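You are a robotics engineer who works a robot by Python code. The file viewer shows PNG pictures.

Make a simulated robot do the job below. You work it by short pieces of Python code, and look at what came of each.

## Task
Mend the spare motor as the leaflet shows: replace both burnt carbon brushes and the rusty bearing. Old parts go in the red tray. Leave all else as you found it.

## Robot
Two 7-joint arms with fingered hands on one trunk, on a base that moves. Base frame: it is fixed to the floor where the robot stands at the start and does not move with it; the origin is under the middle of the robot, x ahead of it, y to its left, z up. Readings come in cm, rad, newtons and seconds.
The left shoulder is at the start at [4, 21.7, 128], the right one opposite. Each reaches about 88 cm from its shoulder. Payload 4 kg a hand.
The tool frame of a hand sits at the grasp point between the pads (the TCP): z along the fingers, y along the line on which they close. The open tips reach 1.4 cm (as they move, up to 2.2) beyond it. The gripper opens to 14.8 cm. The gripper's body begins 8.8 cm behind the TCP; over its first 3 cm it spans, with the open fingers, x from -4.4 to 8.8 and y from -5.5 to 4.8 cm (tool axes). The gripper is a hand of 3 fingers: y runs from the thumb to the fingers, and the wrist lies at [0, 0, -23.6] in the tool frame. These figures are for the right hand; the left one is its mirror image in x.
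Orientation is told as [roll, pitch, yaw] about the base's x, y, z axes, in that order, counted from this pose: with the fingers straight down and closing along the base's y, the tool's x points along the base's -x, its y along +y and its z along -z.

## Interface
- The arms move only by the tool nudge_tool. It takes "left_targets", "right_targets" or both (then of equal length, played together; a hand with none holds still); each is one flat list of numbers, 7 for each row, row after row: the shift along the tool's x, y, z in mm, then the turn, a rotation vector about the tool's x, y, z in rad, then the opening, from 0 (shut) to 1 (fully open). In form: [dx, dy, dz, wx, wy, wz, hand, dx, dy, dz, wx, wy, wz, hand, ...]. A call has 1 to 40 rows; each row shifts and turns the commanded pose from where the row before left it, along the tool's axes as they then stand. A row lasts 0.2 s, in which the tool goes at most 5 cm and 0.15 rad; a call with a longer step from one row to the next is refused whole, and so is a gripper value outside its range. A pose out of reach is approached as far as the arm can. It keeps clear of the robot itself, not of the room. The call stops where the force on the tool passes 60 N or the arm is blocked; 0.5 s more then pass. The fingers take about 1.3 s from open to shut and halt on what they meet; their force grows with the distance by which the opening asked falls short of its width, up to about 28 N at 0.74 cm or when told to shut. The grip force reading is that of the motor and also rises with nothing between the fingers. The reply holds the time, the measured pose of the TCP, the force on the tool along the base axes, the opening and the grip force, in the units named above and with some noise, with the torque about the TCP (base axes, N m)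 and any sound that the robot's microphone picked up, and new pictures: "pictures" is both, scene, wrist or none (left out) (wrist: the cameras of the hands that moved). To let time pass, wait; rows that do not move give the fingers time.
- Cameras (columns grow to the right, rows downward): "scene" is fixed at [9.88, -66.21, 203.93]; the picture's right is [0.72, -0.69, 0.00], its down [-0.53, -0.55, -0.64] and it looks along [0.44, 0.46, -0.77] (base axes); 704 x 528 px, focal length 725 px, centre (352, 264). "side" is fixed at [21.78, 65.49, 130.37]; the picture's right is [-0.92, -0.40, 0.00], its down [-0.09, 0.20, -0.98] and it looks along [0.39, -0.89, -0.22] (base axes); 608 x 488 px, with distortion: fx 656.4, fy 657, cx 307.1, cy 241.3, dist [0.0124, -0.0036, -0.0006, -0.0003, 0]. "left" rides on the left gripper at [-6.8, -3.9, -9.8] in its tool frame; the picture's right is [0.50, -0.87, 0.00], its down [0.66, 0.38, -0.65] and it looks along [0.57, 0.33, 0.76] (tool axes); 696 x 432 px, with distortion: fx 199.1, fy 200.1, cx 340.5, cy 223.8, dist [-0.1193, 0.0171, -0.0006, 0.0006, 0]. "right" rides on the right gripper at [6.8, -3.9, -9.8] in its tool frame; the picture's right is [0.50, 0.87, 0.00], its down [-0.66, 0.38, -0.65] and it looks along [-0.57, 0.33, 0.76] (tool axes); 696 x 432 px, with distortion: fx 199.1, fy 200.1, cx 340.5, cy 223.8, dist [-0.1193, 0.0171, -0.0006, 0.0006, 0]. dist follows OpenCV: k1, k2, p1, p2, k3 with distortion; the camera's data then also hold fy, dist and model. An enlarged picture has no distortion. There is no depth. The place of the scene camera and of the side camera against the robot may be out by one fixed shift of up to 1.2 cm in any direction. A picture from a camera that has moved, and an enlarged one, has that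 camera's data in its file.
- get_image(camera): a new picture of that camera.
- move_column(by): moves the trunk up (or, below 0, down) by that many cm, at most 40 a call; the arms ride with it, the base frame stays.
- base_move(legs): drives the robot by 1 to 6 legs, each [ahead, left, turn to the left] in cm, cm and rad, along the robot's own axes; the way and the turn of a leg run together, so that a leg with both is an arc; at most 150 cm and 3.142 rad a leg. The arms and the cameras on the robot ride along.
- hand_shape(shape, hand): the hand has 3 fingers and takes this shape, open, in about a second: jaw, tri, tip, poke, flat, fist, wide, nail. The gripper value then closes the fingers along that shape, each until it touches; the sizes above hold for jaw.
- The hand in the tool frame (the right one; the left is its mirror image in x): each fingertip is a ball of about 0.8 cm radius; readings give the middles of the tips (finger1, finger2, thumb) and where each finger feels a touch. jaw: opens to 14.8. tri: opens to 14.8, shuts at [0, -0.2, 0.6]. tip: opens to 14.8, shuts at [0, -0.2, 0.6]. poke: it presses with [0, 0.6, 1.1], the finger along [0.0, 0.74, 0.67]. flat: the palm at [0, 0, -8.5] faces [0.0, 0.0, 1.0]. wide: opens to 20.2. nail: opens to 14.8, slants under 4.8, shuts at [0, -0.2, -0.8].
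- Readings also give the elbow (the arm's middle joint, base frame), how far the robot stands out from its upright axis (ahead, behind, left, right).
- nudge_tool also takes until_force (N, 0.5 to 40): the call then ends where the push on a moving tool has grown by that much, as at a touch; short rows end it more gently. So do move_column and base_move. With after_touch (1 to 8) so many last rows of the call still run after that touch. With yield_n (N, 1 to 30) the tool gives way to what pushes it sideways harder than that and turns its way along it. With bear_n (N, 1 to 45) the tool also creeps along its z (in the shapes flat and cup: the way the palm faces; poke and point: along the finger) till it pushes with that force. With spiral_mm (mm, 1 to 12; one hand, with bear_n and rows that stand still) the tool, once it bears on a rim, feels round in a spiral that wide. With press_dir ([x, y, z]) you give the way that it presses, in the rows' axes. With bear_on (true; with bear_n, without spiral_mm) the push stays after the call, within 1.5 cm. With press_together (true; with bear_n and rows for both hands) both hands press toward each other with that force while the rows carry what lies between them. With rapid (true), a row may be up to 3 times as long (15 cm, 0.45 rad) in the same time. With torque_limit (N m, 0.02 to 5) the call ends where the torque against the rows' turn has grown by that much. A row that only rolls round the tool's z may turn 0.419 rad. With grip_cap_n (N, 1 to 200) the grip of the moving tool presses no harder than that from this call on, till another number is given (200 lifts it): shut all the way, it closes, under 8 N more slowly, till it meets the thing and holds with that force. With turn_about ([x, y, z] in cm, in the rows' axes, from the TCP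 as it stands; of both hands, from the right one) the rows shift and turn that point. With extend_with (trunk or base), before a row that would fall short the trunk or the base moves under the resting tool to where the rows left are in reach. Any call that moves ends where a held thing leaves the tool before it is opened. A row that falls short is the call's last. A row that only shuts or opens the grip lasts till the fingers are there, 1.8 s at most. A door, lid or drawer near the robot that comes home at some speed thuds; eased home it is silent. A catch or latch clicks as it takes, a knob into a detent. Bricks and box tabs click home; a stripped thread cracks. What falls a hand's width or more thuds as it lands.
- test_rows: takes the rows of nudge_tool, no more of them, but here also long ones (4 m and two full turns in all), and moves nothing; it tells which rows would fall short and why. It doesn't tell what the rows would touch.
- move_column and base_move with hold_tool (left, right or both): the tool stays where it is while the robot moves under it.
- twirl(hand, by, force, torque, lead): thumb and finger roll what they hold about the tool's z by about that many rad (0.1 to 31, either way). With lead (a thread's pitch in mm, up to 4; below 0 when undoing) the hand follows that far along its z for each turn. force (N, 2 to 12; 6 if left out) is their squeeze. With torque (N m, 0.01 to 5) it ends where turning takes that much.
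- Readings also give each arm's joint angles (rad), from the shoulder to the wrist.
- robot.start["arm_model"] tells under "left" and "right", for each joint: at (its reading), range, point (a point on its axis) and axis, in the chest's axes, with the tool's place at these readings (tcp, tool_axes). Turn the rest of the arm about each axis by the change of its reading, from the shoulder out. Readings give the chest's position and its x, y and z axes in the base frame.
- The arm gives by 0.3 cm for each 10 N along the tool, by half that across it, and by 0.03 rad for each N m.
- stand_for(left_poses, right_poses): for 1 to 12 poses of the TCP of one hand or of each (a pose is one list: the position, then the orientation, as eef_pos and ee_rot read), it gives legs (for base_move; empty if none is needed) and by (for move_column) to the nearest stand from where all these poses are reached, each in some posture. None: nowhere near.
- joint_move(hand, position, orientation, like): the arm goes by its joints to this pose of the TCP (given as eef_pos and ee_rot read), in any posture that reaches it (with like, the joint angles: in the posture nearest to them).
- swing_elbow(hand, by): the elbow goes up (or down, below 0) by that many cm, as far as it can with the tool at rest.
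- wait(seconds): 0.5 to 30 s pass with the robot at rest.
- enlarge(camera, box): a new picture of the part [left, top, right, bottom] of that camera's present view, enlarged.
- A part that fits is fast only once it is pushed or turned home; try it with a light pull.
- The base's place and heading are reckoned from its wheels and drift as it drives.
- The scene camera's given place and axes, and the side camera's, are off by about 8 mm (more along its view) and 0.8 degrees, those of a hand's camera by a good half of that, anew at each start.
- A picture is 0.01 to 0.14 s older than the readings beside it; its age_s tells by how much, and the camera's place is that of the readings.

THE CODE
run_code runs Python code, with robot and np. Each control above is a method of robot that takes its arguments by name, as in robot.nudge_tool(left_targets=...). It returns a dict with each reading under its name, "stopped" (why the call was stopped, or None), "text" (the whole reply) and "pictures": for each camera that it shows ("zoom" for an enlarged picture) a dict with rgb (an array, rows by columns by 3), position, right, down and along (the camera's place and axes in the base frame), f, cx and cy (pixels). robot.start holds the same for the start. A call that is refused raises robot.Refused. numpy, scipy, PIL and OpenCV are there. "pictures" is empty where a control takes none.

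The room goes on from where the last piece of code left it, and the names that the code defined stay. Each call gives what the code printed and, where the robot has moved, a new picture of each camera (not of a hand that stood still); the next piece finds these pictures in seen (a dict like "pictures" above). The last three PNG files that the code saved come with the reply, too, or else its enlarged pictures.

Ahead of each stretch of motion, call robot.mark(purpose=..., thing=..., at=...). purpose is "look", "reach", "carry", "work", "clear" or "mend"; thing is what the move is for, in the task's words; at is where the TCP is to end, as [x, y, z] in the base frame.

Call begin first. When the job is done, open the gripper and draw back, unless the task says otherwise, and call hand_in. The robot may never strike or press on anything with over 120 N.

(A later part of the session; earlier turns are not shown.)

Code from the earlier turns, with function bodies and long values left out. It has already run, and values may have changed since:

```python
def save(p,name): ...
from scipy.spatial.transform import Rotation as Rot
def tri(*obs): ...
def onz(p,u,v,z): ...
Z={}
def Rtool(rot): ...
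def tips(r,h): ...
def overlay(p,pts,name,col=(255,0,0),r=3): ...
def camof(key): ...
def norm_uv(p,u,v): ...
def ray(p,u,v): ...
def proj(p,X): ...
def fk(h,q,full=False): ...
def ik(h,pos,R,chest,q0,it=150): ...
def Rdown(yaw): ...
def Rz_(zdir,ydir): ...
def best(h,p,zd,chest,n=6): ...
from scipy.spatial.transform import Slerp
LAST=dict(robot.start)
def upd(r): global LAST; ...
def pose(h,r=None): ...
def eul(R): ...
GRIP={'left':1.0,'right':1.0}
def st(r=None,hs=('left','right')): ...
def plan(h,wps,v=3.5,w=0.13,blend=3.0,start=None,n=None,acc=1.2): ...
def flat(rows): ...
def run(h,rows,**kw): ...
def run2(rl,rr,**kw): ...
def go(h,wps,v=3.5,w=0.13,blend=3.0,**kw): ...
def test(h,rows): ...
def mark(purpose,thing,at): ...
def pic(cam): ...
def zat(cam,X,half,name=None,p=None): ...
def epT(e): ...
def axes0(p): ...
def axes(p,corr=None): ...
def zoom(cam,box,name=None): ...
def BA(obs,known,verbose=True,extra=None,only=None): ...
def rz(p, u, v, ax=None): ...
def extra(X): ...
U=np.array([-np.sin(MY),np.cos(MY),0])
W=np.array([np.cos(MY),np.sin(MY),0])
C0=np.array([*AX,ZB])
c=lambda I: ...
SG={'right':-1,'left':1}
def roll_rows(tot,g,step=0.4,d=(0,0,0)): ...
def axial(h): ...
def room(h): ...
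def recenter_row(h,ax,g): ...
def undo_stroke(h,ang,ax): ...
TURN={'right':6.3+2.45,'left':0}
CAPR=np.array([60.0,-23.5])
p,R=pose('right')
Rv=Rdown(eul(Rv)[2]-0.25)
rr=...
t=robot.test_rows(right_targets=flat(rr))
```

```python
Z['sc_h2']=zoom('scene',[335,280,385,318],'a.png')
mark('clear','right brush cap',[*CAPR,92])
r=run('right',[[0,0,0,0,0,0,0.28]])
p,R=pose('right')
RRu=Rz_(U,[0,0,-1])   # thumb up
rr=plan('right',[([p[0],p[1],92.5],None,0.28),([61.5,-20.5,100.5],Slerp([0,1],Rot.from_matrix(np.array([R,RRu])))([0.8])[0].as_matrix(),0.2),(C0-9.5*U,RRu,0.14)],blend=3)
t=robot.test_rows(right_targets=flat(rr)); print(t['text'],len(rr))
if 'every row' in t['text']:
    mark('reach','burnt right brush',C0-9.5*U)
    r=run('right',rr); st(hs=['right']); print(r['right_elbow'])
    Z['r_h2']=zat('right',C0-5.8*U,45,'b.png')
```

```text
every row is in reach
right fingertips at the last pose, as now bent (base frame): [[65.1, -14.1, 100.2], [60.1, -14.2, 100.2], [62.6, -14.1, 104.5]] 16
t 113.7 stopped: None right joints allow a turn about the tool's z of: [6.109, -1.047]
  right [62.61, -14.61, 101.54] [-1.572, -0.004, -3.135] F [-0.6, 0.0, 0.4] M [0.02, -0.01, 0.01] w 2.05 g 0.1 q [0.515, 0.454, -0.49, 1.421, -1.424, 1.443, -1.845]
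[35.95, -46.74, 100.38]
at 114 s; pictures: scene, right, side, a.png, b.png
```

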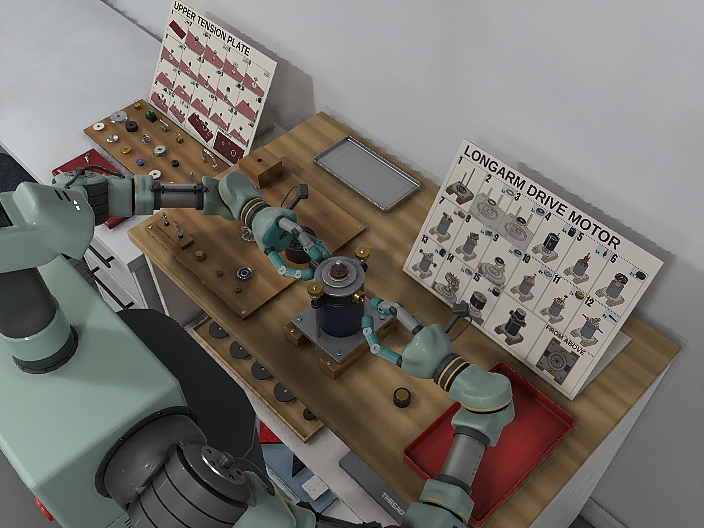

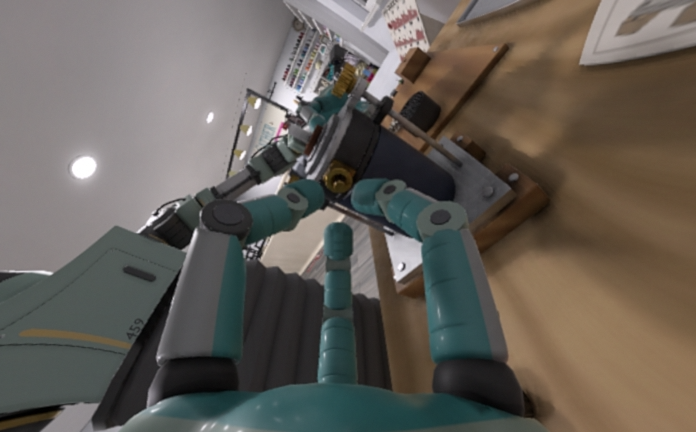

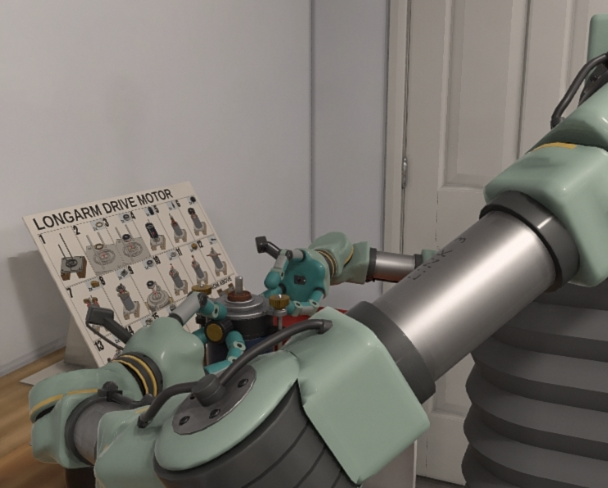

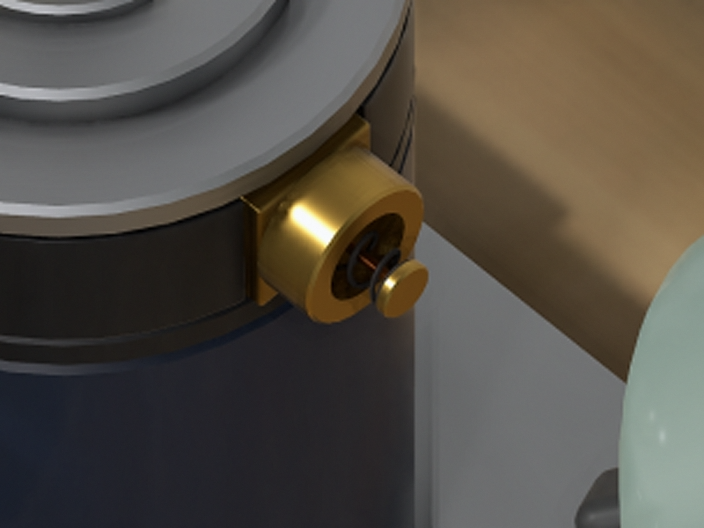

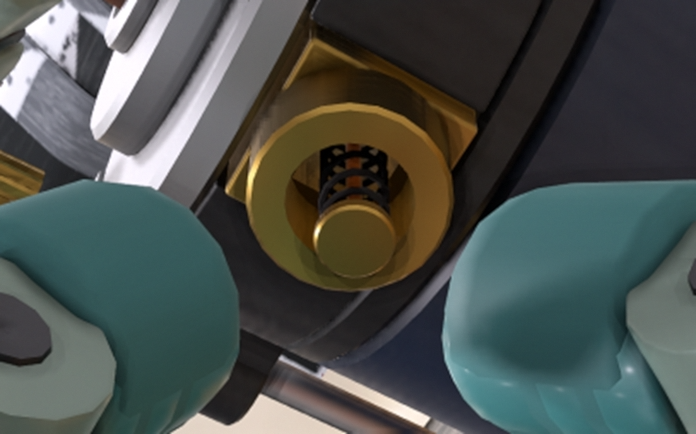

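```python
def loc(Xp): d=np.array(Xp)-C0; return np.round([d@W,d@U,d[2]],2)
HR=tri((Z['sc_h2'],368,256),(Z['r_h2'],351,195)); DR=tri((Z['sc_h2'],406,290),(Z['r_h2'],355,241)); print(HR,loc(HR[0]),DR,loc(DR[0]))
mark('work','left brush cap: unscrew',C0+7*U)
Z['si_l0']=zoom('side',[190,305,250,353])
a0=axial('left')
r=run('left',np.vstack([[0,0,0,0,0,0,0],roll_rows(-5.0,0,0.41)]),bear_n=3,press_dir=[0,0,-1],grip_cap_n=16); st(hs=['left']); print(a0,axial('left'))
TURN['left']=5.0
Z['si_l1']=zoom('side',[190,305,250,353]); save(np.hstack([Z['si_l0']['rgb'],Z['si_l1']['rgb']]),'a.png')
print(proj(Z['si_l1'],C0+6.45*U),proj(Z['si_l1'],C0+6.55*U))
zoom('left',[280,140,400,240],'b.png');
```

```text
(array([ 62.54, -10.57, 101.57]), [0.01, 0.01]) [ 0.02 -5.35 -0.03] (array([ 62.5 , -11.28, 101.51]), [0.04, 0.04]) [-0.02 -6.06 -0.09]
t 117.9 stopped: None left joints allow a turn about the tool's z of: [5.934, -1.047]
  left [62.33, 1.42, 101.86] [-1.566, -1.283, 0.006] F [-1.7, -0.6, -0.5] M [0.04, 0.0, -0.03] w 2.41 g 16.1 q [1.415, 0.752, -2.258, 1.395, 0.183, 1.311, 2.131]
     left_touch [[-1.23, 0.9, 0.61], [1.58, 0.77, 0.54], [0.06, -1.27, 0.48]]
6.140831317098576 6.640991064805274
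[[241.23 283.3 ]] [[236.86 286.07]]
at 118 s; pictures: scene, left, side, a.png, b.png
```

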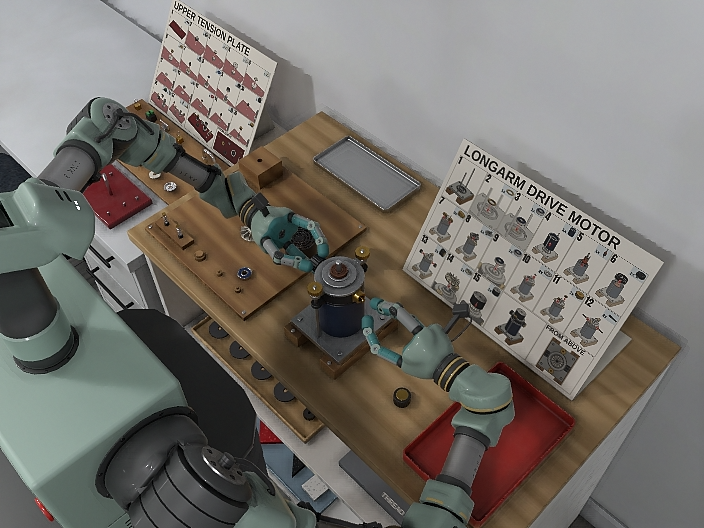

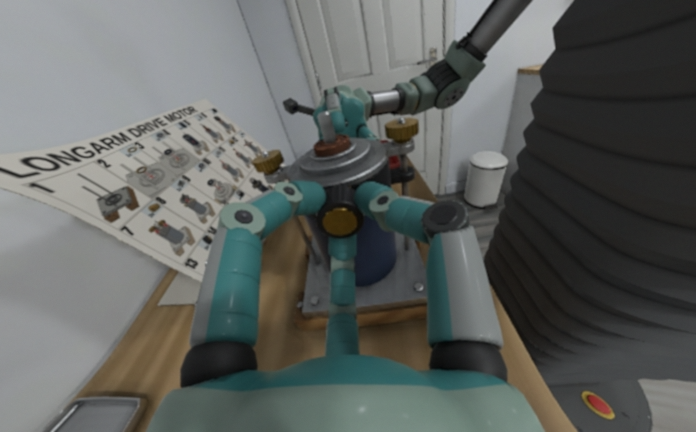

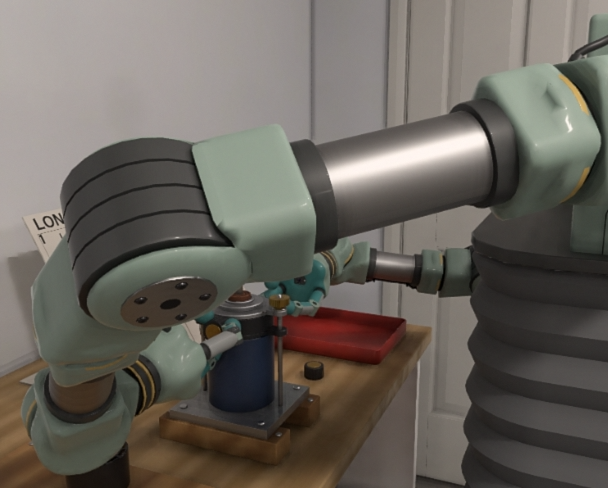

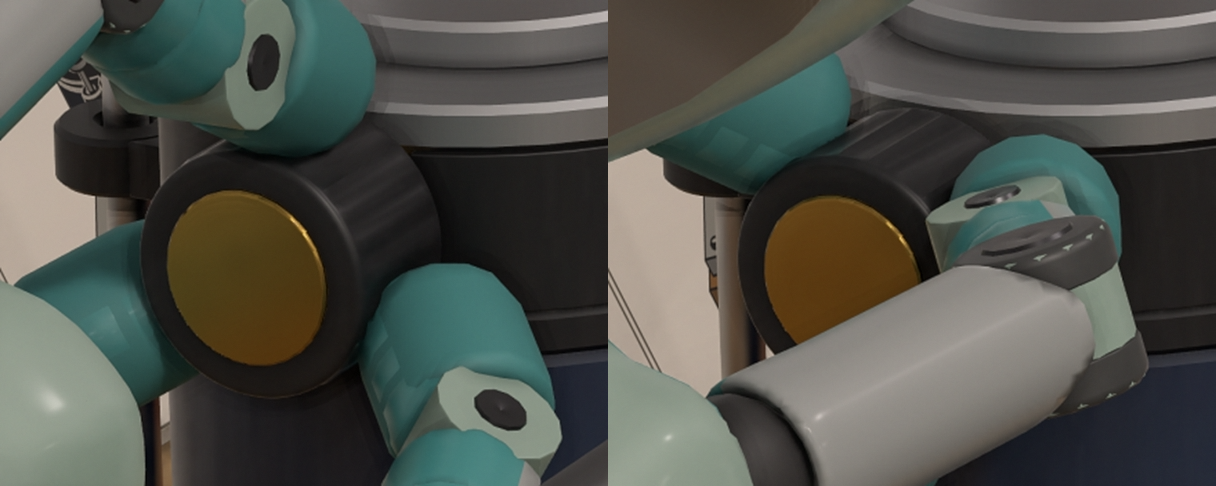

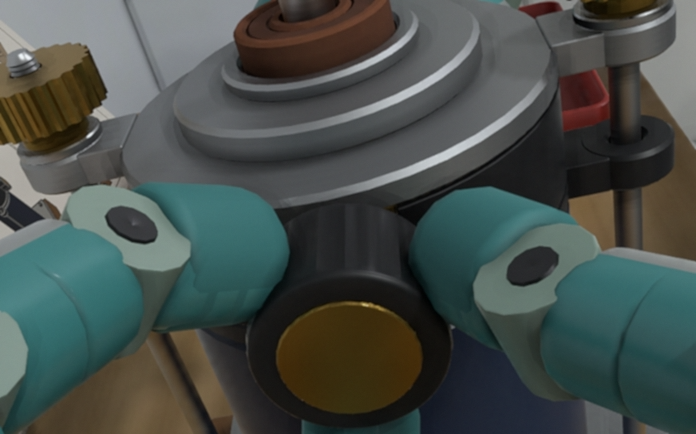

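```python
a0=axial('left')
r=run('left',np.vstack([roll_rows(-0.7,0,0.35),[[0,0,0,0,0,0,0]]*2]),bear_n=3,press_dir=[0,0,-1]); st(hs=['left']); print(a0,axial('left')); TURN['left']+=0.7
Z['si_l2']=zoom('side',[190,305,250,353],'a.png')
```

```text
t 119.6 stopped: None left joints allow a turn about the tool's z of: [6.283, -0.349]
  left [62.34, 1.47, 101.89] [-1.572, -0.578, 0.011] F [0.4, -2.5, 0.8] M [0.01, -0.01, -0.01] w 2.4 g 15.7 q [1.497, 0.691, -2.443, 1.391, 0.302, 1.4, 2.704]
     left_mean force [0.81, -2.9, -0.09]
     left_touch [[-1.33, 0.96, 0.57], [1.38, 0.74, 0.64], [0.13, -1.3, 0.52]]
6.640991064805274 6.690899041033937
at 120 s; pictures: scene, left, side, a.png
```

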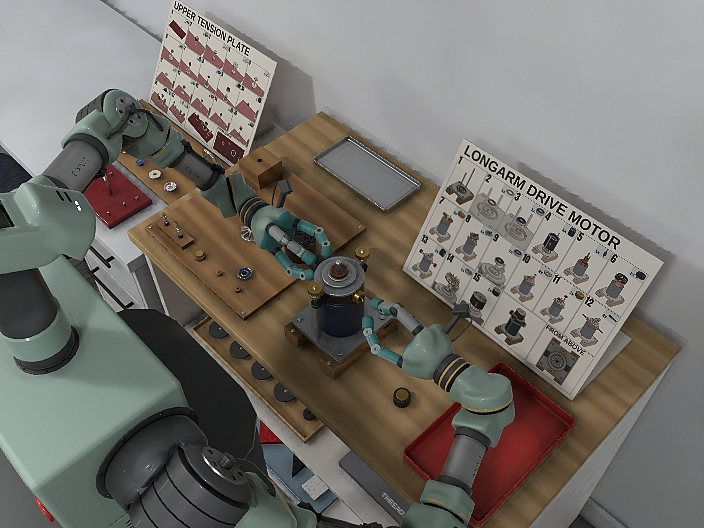

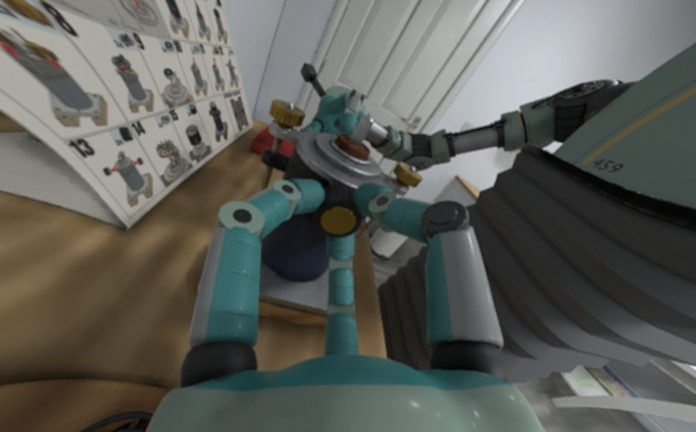

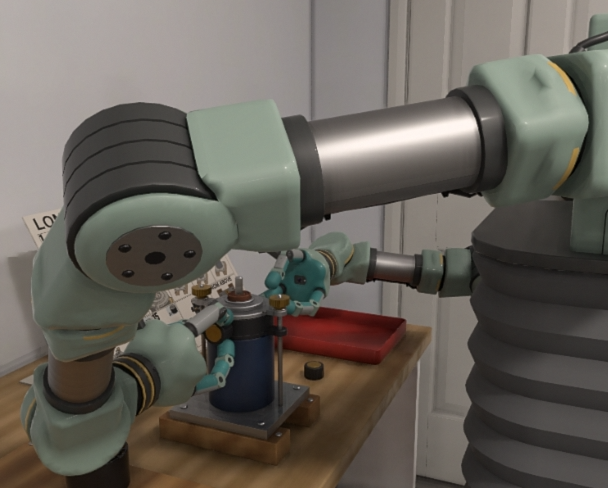

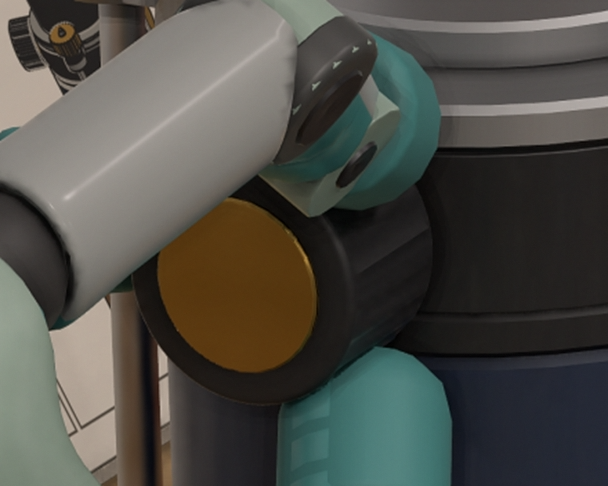

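```python
def undo_stroke(h,ang,ax,back=None):
    r=run(h,np.vstack([[0,0,0,0,0,0,0.27],roll_rows(back or ang,0.27,0.41)]))
    row=recenter_row(h,ax,0.27)
    r=run(h,([row] if np.linalg.norm(row[:3])>1.5 else [])+[[0,0,0,0,0,0,0.0]],grip_cap_n=16)
    a0=axial(h)
    r=run(h,np.vstack([roll_rows(-ang,0,0.41),[[0,0,0,0,0,0,0]]*2]),bear_n=3,press_dir=[0,0,-1])
    print('stroke',round(a0,2),'->',round(axial(h),2),r[h+'_contact_force'],r.get(h+'_mean force'),r[h+'_moment'],r[h+'_gripper_width'],r[h+'_joint angles'][6],r['stopped'],r.get('heard'),r['time_s'])
    return axial(h)-a0
d=undo_stroke('left',5.2,6.45); TURN['left']+=5.2
st(hs=['left'])
Z['si_l3']=zoom('side',[190,305,250,353],'a.png'); zoom('left',[280,140,400,240],'b.png');
```

```text
stroke 6.35 -> 6.51 [0.5, -2.6, 0.3] [0.7, -2.18, 0.56] [-0.05, -0.02, 0.01] 2.78 2.902 None None 130.0
t 130.0 stopped: None left joints allow a turn about the tool's z of: [6.283, -0.349]
  left [62.37, 1.29, 101.65] [-1.57, -0.578, 0.012] F [0.5, -2.6, 0.3] M [-0.05, -0.02, 0.01] w 2.78 g 15.9 q [1.361, 0.777, -2.154, 1.386, 0.112, 1.281, 2.902]
     left_mean force [0.7, -2.18, 0.56]
     left_touch [[-1.38, 0.67, 0.48], [1.4, 0.85, 0.5], [-0.05, -1.52, 0.49]]
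at 130 s; pictures: scene, left, side, a.png, b.png
```

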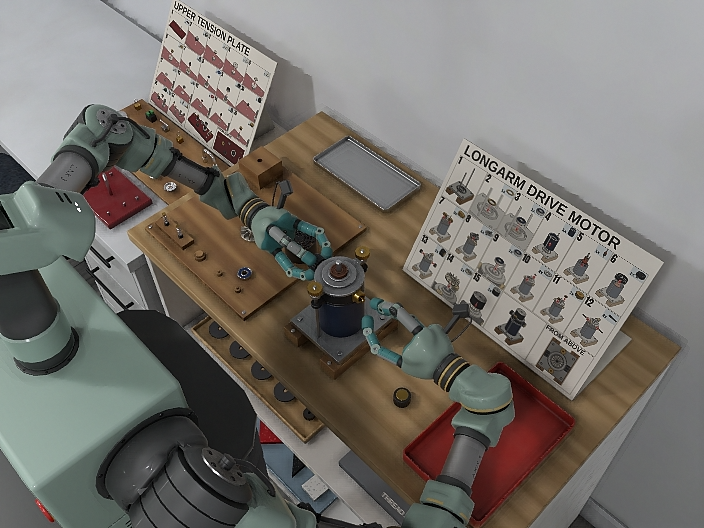

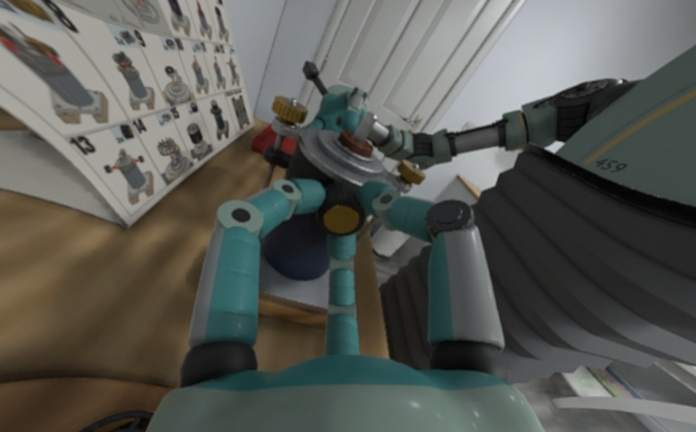

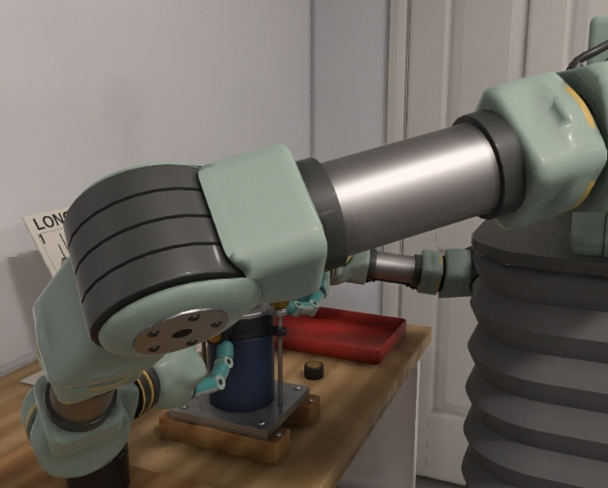

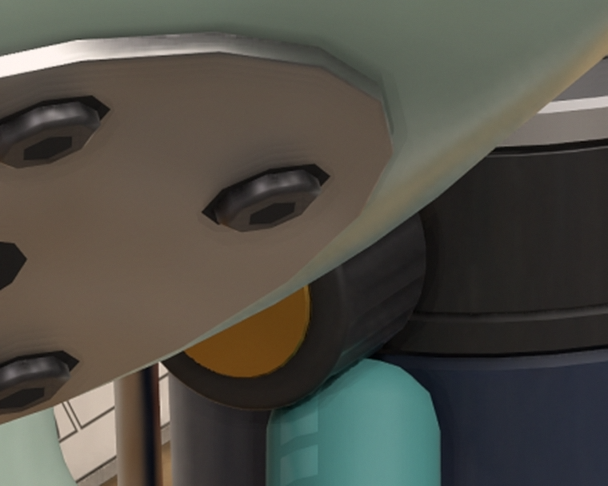

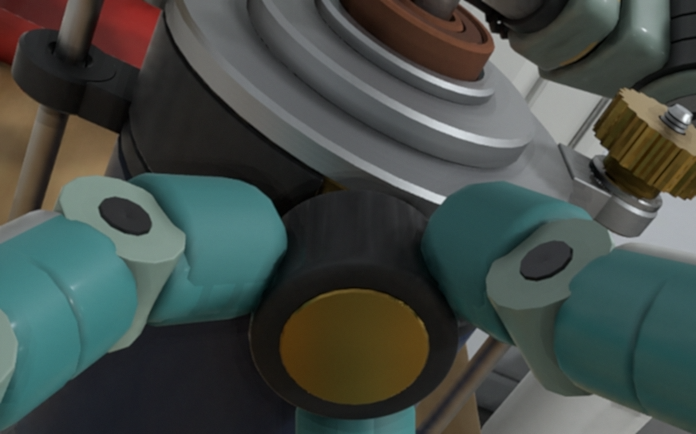

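```python
d=undo_stroke('left',3.6,6.55,back=5.0); TURN['left']+=3.6
st(hs=['left'])
Z['si_l4']=zoom('side',[180,300,260,364],'a.png'); zoom('left',[280,140,400,240],'b.png');
```

```text
stroke 6.59 -> 7.48 [0.4, -0.1, 0.8] [0.06, 0.04, 0.03] [0.0, 0.0, -0.01] 2.59 1.803 None None 139.1
t 139.1 stopped: None left joints allow a turn about the tool's z of: [5.236, -1.745]
  left [62.48, 2.26, 101.53] [1.56, -1.157, -3.119] F [0.4, -0.1, 0.8] M [0.0, 0.0, -0.01] w 2.59 g 10.7 q [1.084, 0.853, -1.655, 1.372, -0.267, 1.222, 1.803]
     left_mean force [0.06, 0.04, 0.03]
     left_touch [[-1.38, 0.66, 0.5], [1.47, 0.55, 0.46], [0.04, -1.57, 0.57]]
at 139 s; pictures: scene, left, side, a.png, b.png
```

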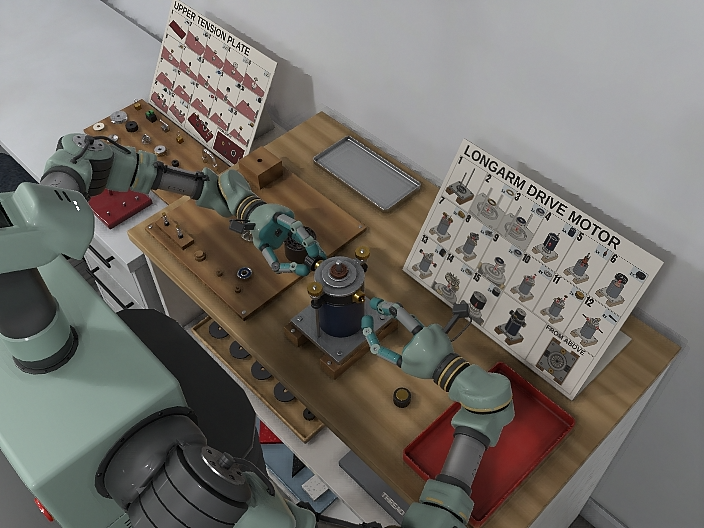

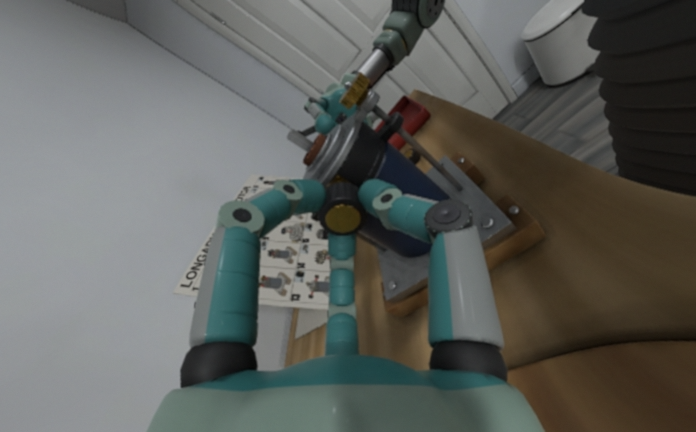

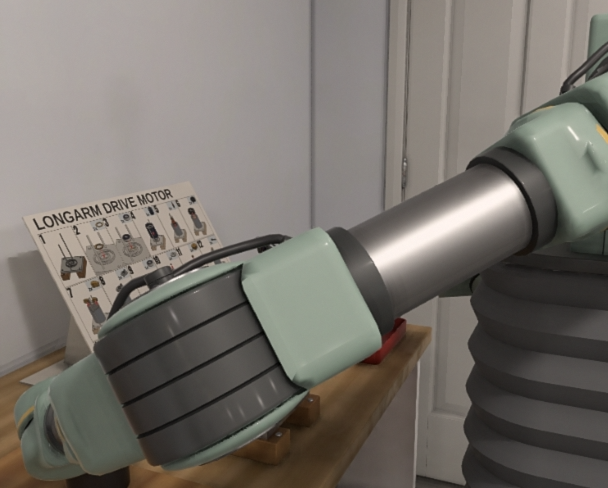

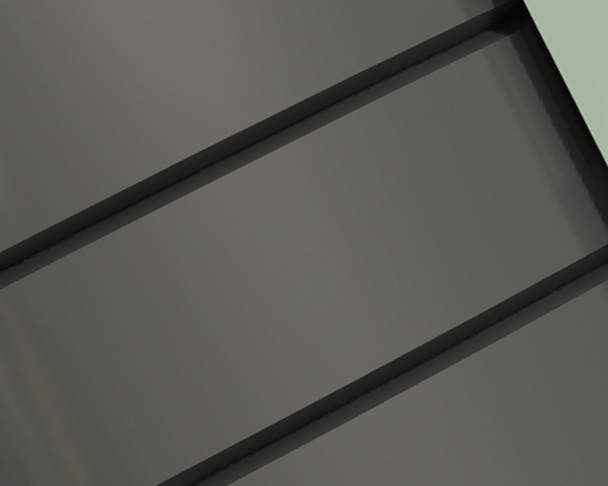

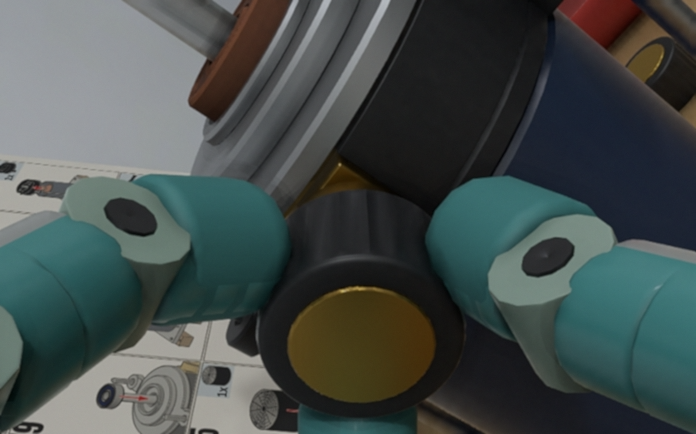

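```python
CAPL=np.array([62.0,33.5])
p,R=pose('left')
Rv=Rot.from_rotvec([np.pi/2,0,0]).as_matrix()@R
Rv=Rz_([0,0,-1],Rv[:,1]); print(eul(Rv))
Rv=Rdown(eul(Rv)[2]-0.8)
rl=plan('left',[(p+U*3.5,None,None),([62,27,101],Slerp([0,1],Rot.from_matrix(np.array([R,Rv])))([0.8])[0].as_matrix(),None),([*CAPL,95],Rv,None),([*CAPL,89.8],Rv,None)],blend=3)
t=robot.test_rows(left_targets=flat(rl)); print(t['text'],len(rl))
if 'every row' in t['text']:
    mark('carry','left brush cap to the board',[*CAPL,88.7])
    r=run('left',np.vstack([[0,0,-2,0,0,0,0]]*3+[[0,0,-3,0,0,0,0]]*2),until_force=5); st(hs=['left'])
    if not r['stopped']:
        rl=plan('left',[(p+U*4,None,None),([62,27,101],Slerp([0,1],Rot.from_matrix(np.array([R,Rv])))([0.8])[0].as_matrix(),None),([*CAPL,95],Rv,None),([*CAPL,89.8],Rv,None)],blend=3)
        r=run('left',rl); st(hs=['left'])
        r=run('left',[[0,0,2,0,0,0,0]]*10,until_force=2.0); st(hs=['left']); print(r['left_elbow'])
        CAPL_SET=pose('left')
        Z['l_brs']=zat('left',[53.5,37,90],70,'a.png')
        Z['si_h']=zoom('side',[190,305,250,353],'b.png')
```

```text
[ 0.    0.   -1.98]
every row is in reach
left fingertips at the last pose, as now bent (base frame): [[60.8, 31.8, 89.2], [64.1, 33.1, 89.2], [61.3, 35.3, 89.1]] 17
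t 140.7 stopped: None left joints allow a turn about the tool's z of: [5.236, -1.745]
  left [62.55, 3.51, 101.57] [1.577, -1.163, -3.135] F [-0.4, -0.4, 0.5] M [-0.03, 0.02, 0.01] w 2.59 g 11.3 q [1.082, 0.862, -1.655, 1.344, -0.281, 1.272, 1.787]
     left_touch [[-1.32, 0.72, 0.52], [1.46, 0.62, 0.43], [0.02, -1.69, 0.63]]
t 144.8 stopped: None left joints allow a turn about the tool's z of: [5.061, -1.047]
  left [61.88, 33.41, 89.78] [0.0, 0.008, -2.784] F [-0.3, 0.1, 0.1] M [-0.01, 0.02, -0.02] w 2.64 g 10.7 q [1.635, 1.014, -2.176, 1.499, -1.824, 1.196, 2.056]
     left_touch [[-1.4, 0.61, 0.51], [1.43, 0.68, 0.49], [-0.03, -1.62, 0.61]]
t 146.7 stopped: stopped in row 7 (left hand): the force on the tool changed by as much as was asked; the commanded pose now lies on the row's line, as far along as the tool got left joints allow a turn about the tool's z of: [5.061, -1.047] stopped in row 7 (left hand): the force on the tool changed by as much as was asked; the commanded pose now lies on the row's line, as far along as the tool got
  left [61.92, 33.51, 88.91] [-0.003, 0.006, -2.784] F [-0.4, -0.5, 0.7] M [0.03, 0.01, -0.05] w 2.65 g 13.9 q [1.607, 1.005, -2.168, 1.478, -1.82, 1.178, 2.056]
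     left_touch [[-1.43, 0.58, 0.51], [1.37, 0.7, 0.49], [0.0, -1.61, 0.62]]
[39.0, 40.91, 127.47]
at 147 s; pictures: scene, left, side, a.png, b.png
```

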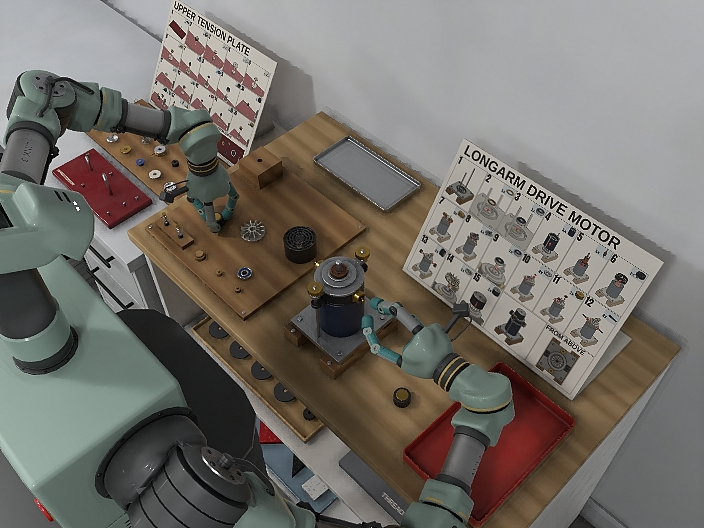

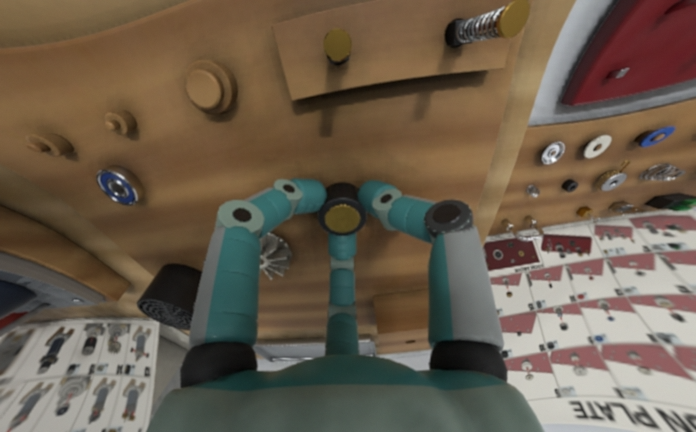

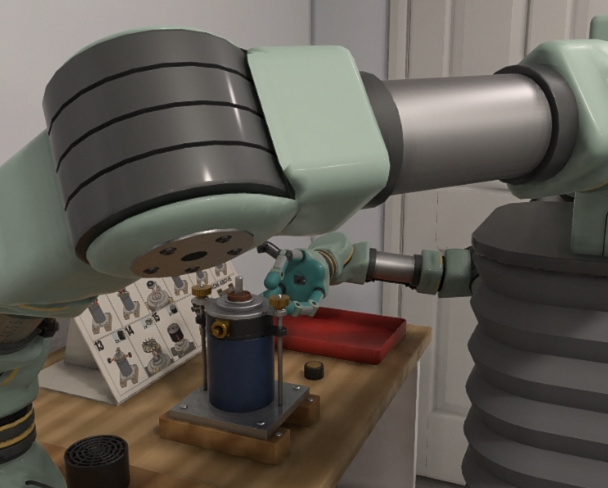

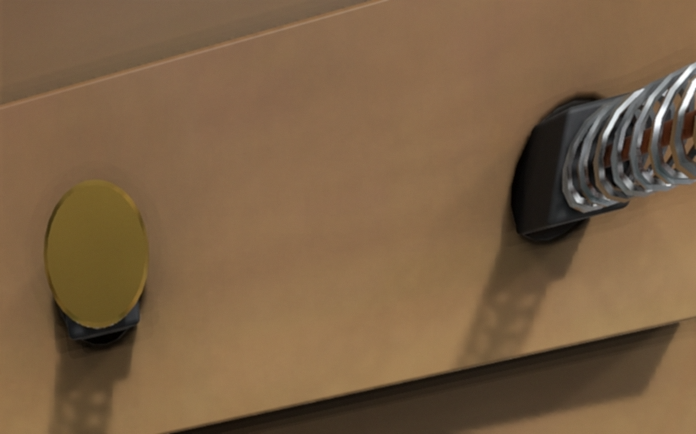

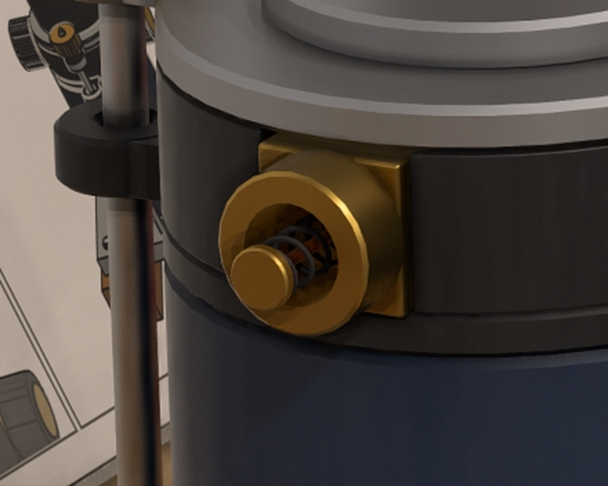

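```python
Z['l_brs2']=zoom('left',[430,0,546,72],'a.png')
Z['l_brg']=zoom('left',[20,100,180,220],'b.png')
Z['sc_brs']=zoom('scene',[150,205,200,250],'c.png')
```

```text
at 147 s; pictures: a.png, b.png, c.png
```

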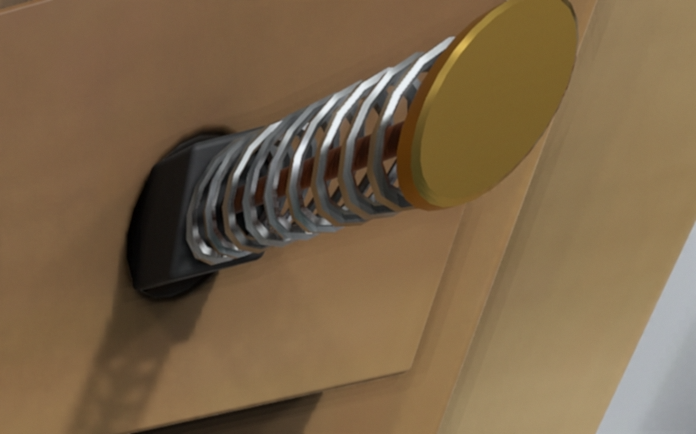

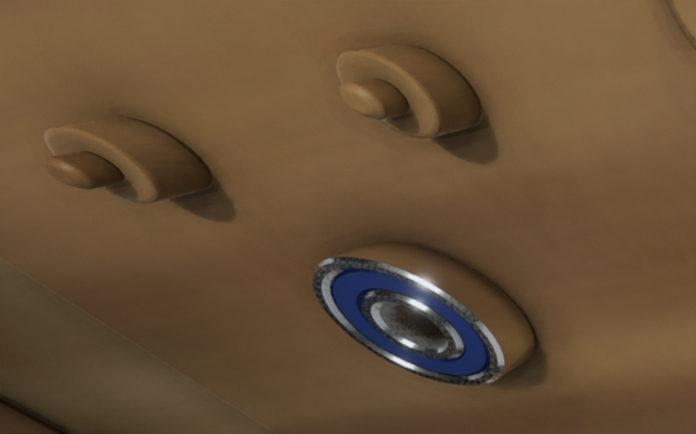

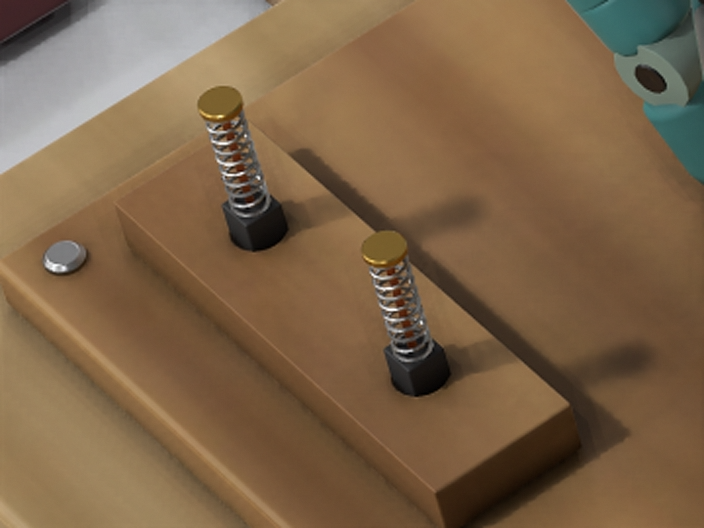

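```python
mark('clear','left brush cap',[*CAPL,94])
r=run('left',[[0,0,0,0,0,0,0.28]])
p,R=pose('left')
Rh=Rot.from_rotvec([-np.pi/2,0,0]).as_matrix()@R; print(Rh[:,1])
RLd=Rz_(-U,[0,0,1]); RLf=Rz_(-U,-W)
for nm,Rt in (('thumb down',RLd),('thumb far',RLf)):
    rl=plan('left',[([p[0],p[1],95],None,0.28),([62.3,22,101.5],Slerp([0,1],Rot.from_matrix(np.array([R,Rt])))([0.7])[0].as_matrix(),0.2),(C0+9.5*U,Rt,0.13)],blend=3)
    print(nm,len(rl),robot.test_rows(left_targets=flat(rl))['text'])
```

```text
[ 0.35 -0.    0.94]
thumb down 17 every row is in reach
left fingertips at the last pose, as now bent (base frame): [[60.0, 3.7, 102.9], [65.0, 3.7, 102.9], [62.5, 3.7, 98.7]]
thumb far 21 every row is in reach
left fingertips at the last pose, as now bent (base frame): [[61.0, 3.7, 99.0], [61.0, 3.7, 104.0], [65.2, 3.7, 101.5]]
at 149 s; pictures: scene, left, side
```

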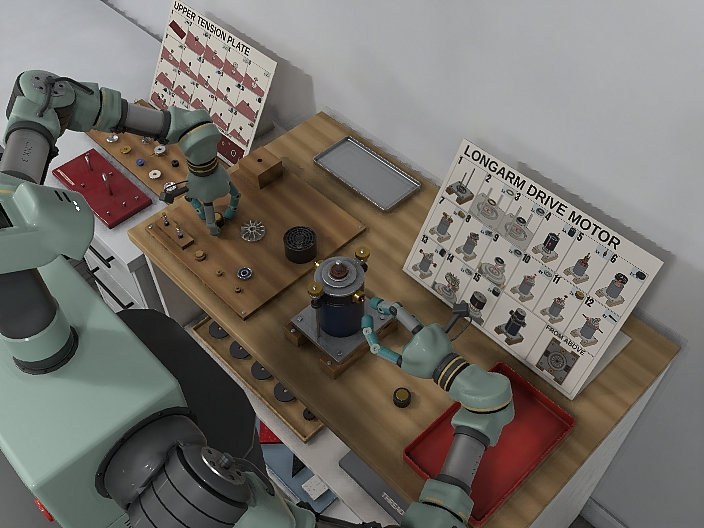

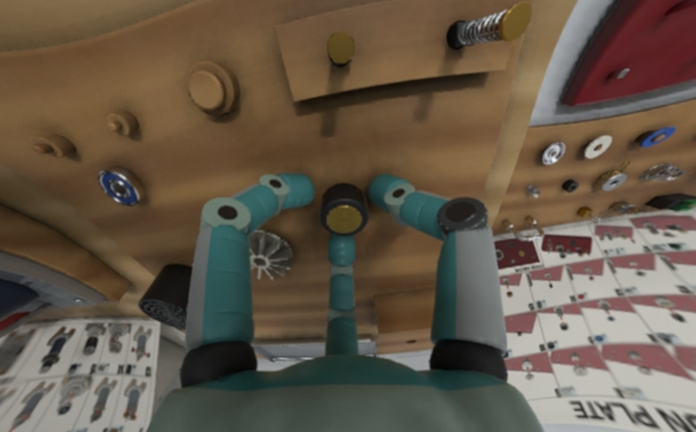

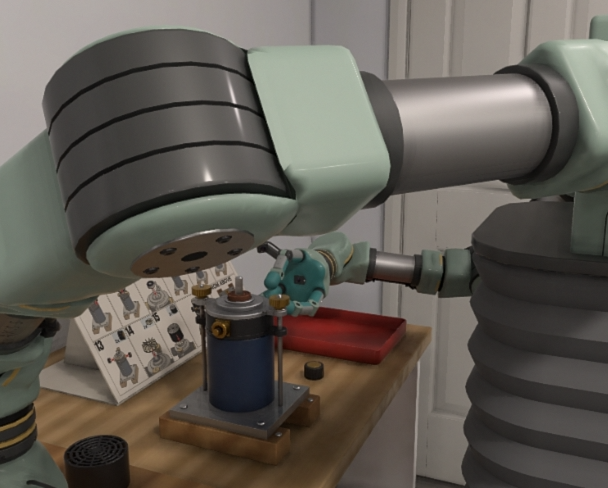

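```python
mark('reach','burnt brushes',C0-6.75*U)
rl=plan('left',[([p[0],p[1],95],None,0.28),([62.3,22,101.5],Slerp([0,1],Rot.from_matrix(np.array([R,RLd])))([0.7])[0].as_matrix(),0.2),(C0+9.0*U,RLd,0.13)],blend=3)
rr=plan('right',[(C0-6.78*U+[0,0,-0.07],RRu,0.115)],n=10)
r=run2(rl,rr); st(); print(loc(pose('right')[0]),loc(pose('left')[0]))
Z['r_h3']=zat('right',C0-5.8*U,45,'a.png'); Z['l_h3']=zat('left',C0+5.8*U,45,'b.png'); zoom('scene',[335,280,385,318],'c.png');
```

```text
t 152.6 stopped: None left joints allow a turn about the tool's z of: [4.014, -2.793] right joints allow a turn about the tool's z of: [4.887, -1.047]
  left [62.6, 3.87, 101.53] [1.573, -0.001, -3.134] F [0.1, 0.8, -0.2] M [-0.02, -0.01, -0.01] w 1.8 g 0.2 q [1.009, 0.864, -1.522, 1.333, -0.389, 1.288, 0.698]
  right [62.74, -12.17, 101.47] [-1.572, -0.002, -3.133] F [0.5, -0.3, 0.9] M [0.04, -0.02, 0.02] w 1.66 g 0.2 q [0.518, 0.407, -0.508, 1.431, -1.452, 1.4, -1.808]
[ 0.21 -6.95 -0.13] [ 0.21  9.09 -0.07]
at 153 s; pictures: scene, right, left, side, a.png, b.png, c.png
```

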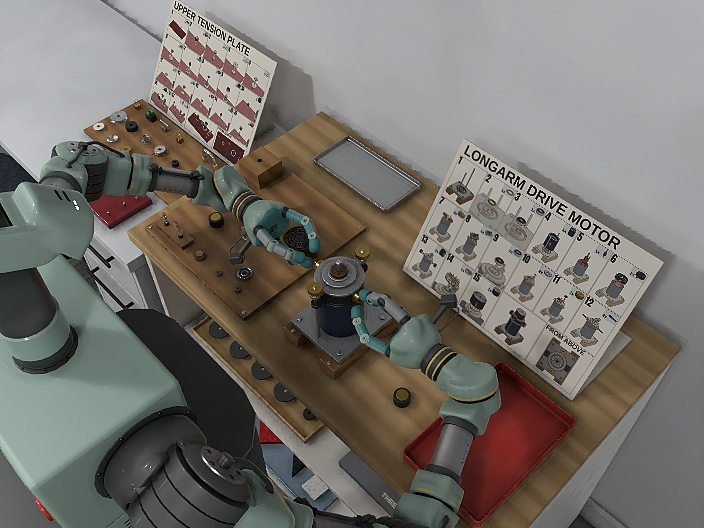

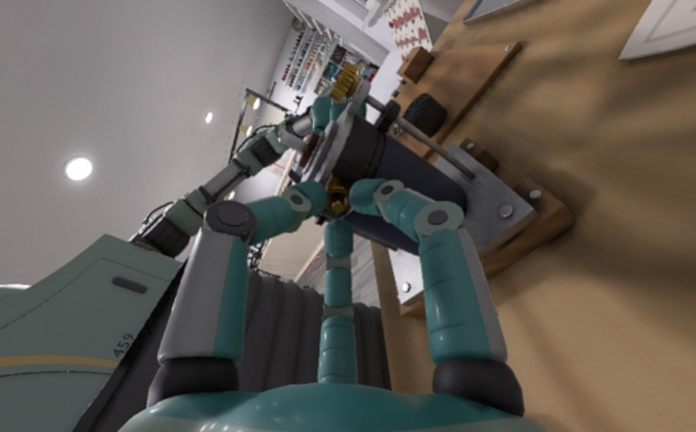

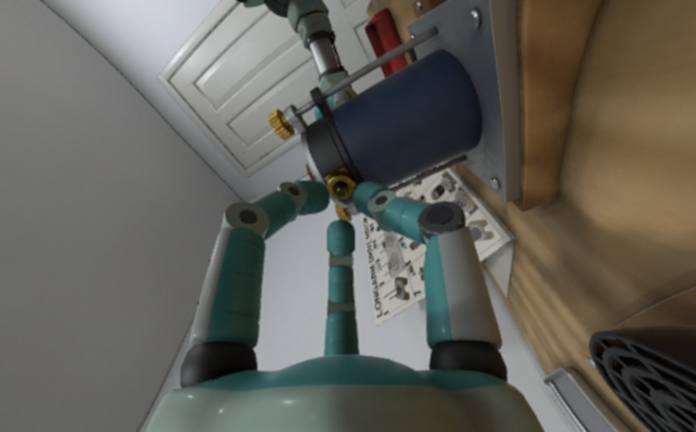

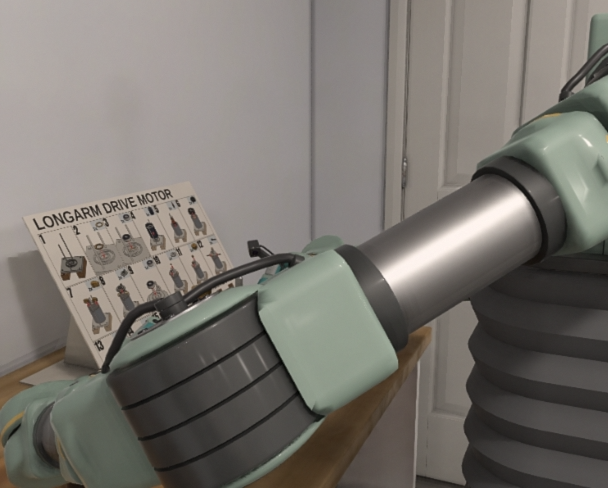

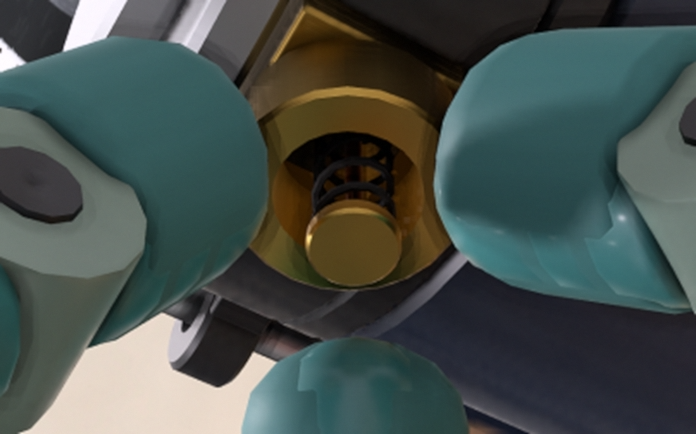

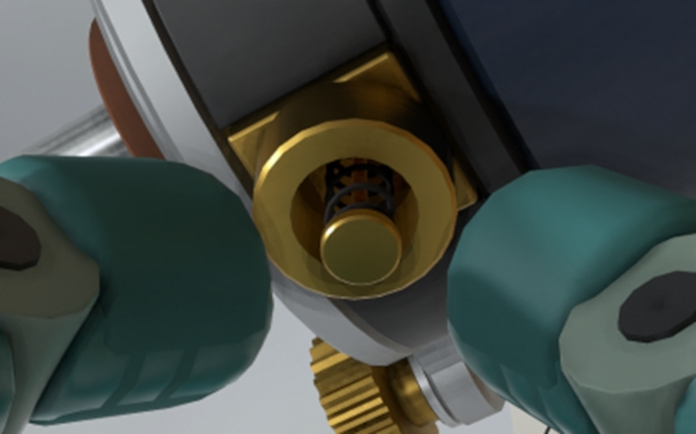

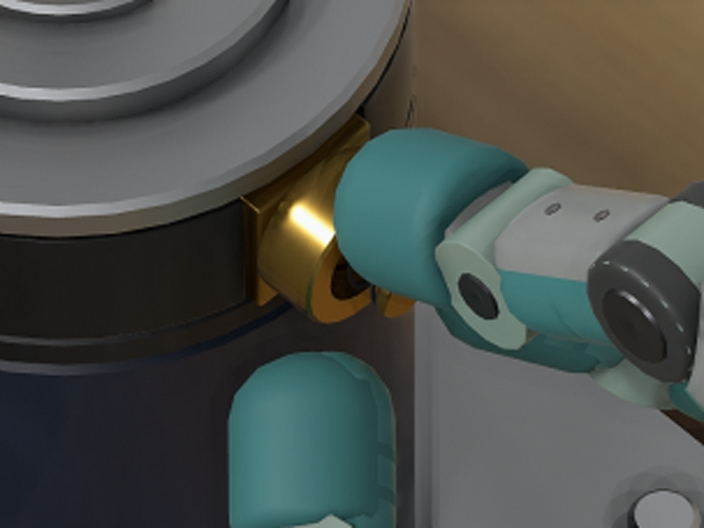

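```python
def onax(p,u,v,s):
    o,d=ray(p,u,v); return o+d*((s-(o-C0)@U)/(d@U))
print(loc(onax(Z['r_h3'],353,244,-6.06)), loc(onax(Z['l_h3'],361,250,6.06)), loc(onax(Z['l_h3'],356,208,5.35)))
print(loc(tri((Z['l_h3'],361,250),(Z['si_h'],259,278))[0]),loc(tri((Z['l_h3'],356,208),(Z['si_h'],291,253))[0]))
def nudge_to(h,t,g=None,R=None,n=1,**kw):
    p,R0=pose(h); d=R0.T@(np.array(t)-p)*10
    w=Rot.from_matrix(R0.T@R).as_rotvec() if R is not None else np.zeros(3)
    return run(h,[[*(d/n),*(w/n),GRIP[h] if g is None else g]]*n,**kw)
mark('reach','burnt right brush',C0-6.68*U)
r=nudge_to('right',C0-6.68*U+[0,0,-0.07],n=2,until_force=3); st(hs=['right']); print(loc(pose('right')[0]))
```

```text
[-0.03 -6.06 -0.04] [ 0.21  6.06 -0.06] [ 0.13  5.35 -0.05]
[ 0.09  6.06 -0.08] [ 0.1   5.26 -0.04]
t 153.4 stopped: None right joints allow a turn about the tool's z of: [4.887, -1.047]
  right [62.45, -11.93, 101.6] [-1.572, -0.002, -3.133] F [0.6, -0.8, -0.8] M [0.02, -0.01, -0.01] w 1.66 g 0.0 q [0.515, 0.405, -0.508, 1.442, -1.454, 1.391, -1.798]
[-0.08 -6.71  0.  ]
at 153 s; pictures: scene, side
```

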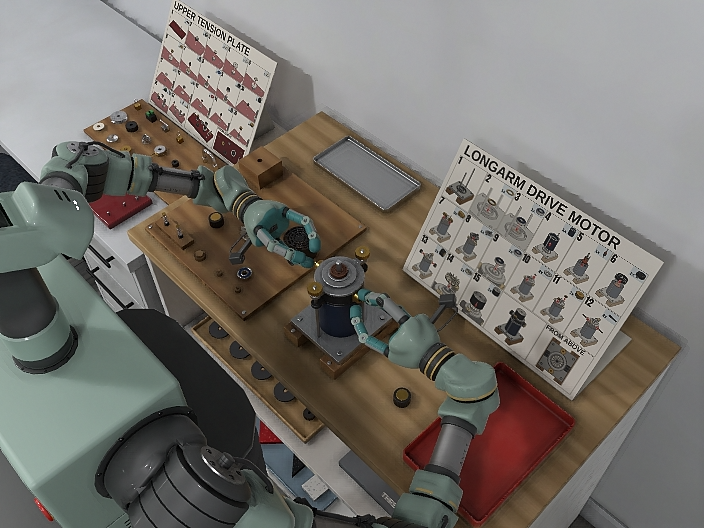

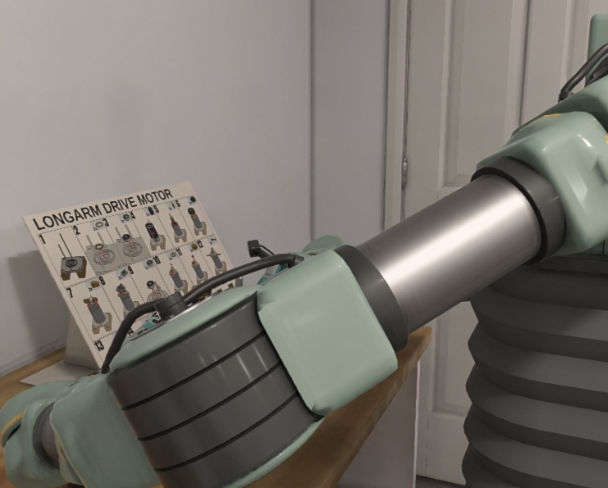

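```python
r=run('right',[[0,0,0,0,0,0,0.0]]*2,grip_cap_n=6); st(hs=['right']); print(r['right_fingertips'],loc(pose('right')[0]))
Z['r_h4']=zat('right',C0-5.9*U,45,'a.png'); zoom('scene',[335,280,385,318],'c.png');
```

```text
t 155.1 stopped: None right joints allow a turn about the tool's z of: [4.887, -1.047]
  right [62.52, -12.02, 101.54] [-1.57, -0.002, -3.137] F [2.1, -1.7, 0.0] M [0.0, 0.01, -0.04] w 0.22 g 5.5 q [0.513, 0.407, -0.508, 1.443, -1.456, 1.389, -1.796]
     right_mean force [0.66, -1.1, -0.23]
     right_touch [[0.84, 0.66, 1.53], [-0.62, 0.78, 1.51], [0.09, -0.8, 1.28]]
[[0.9, 0.61, 0.74], [-0.9, 0.51, 0.69], [0.05, -0.99, 0.6]] [-0.01 -6.8  -0.06]
at 155 s; pictures: scene, right, side, a.png, c.png
```

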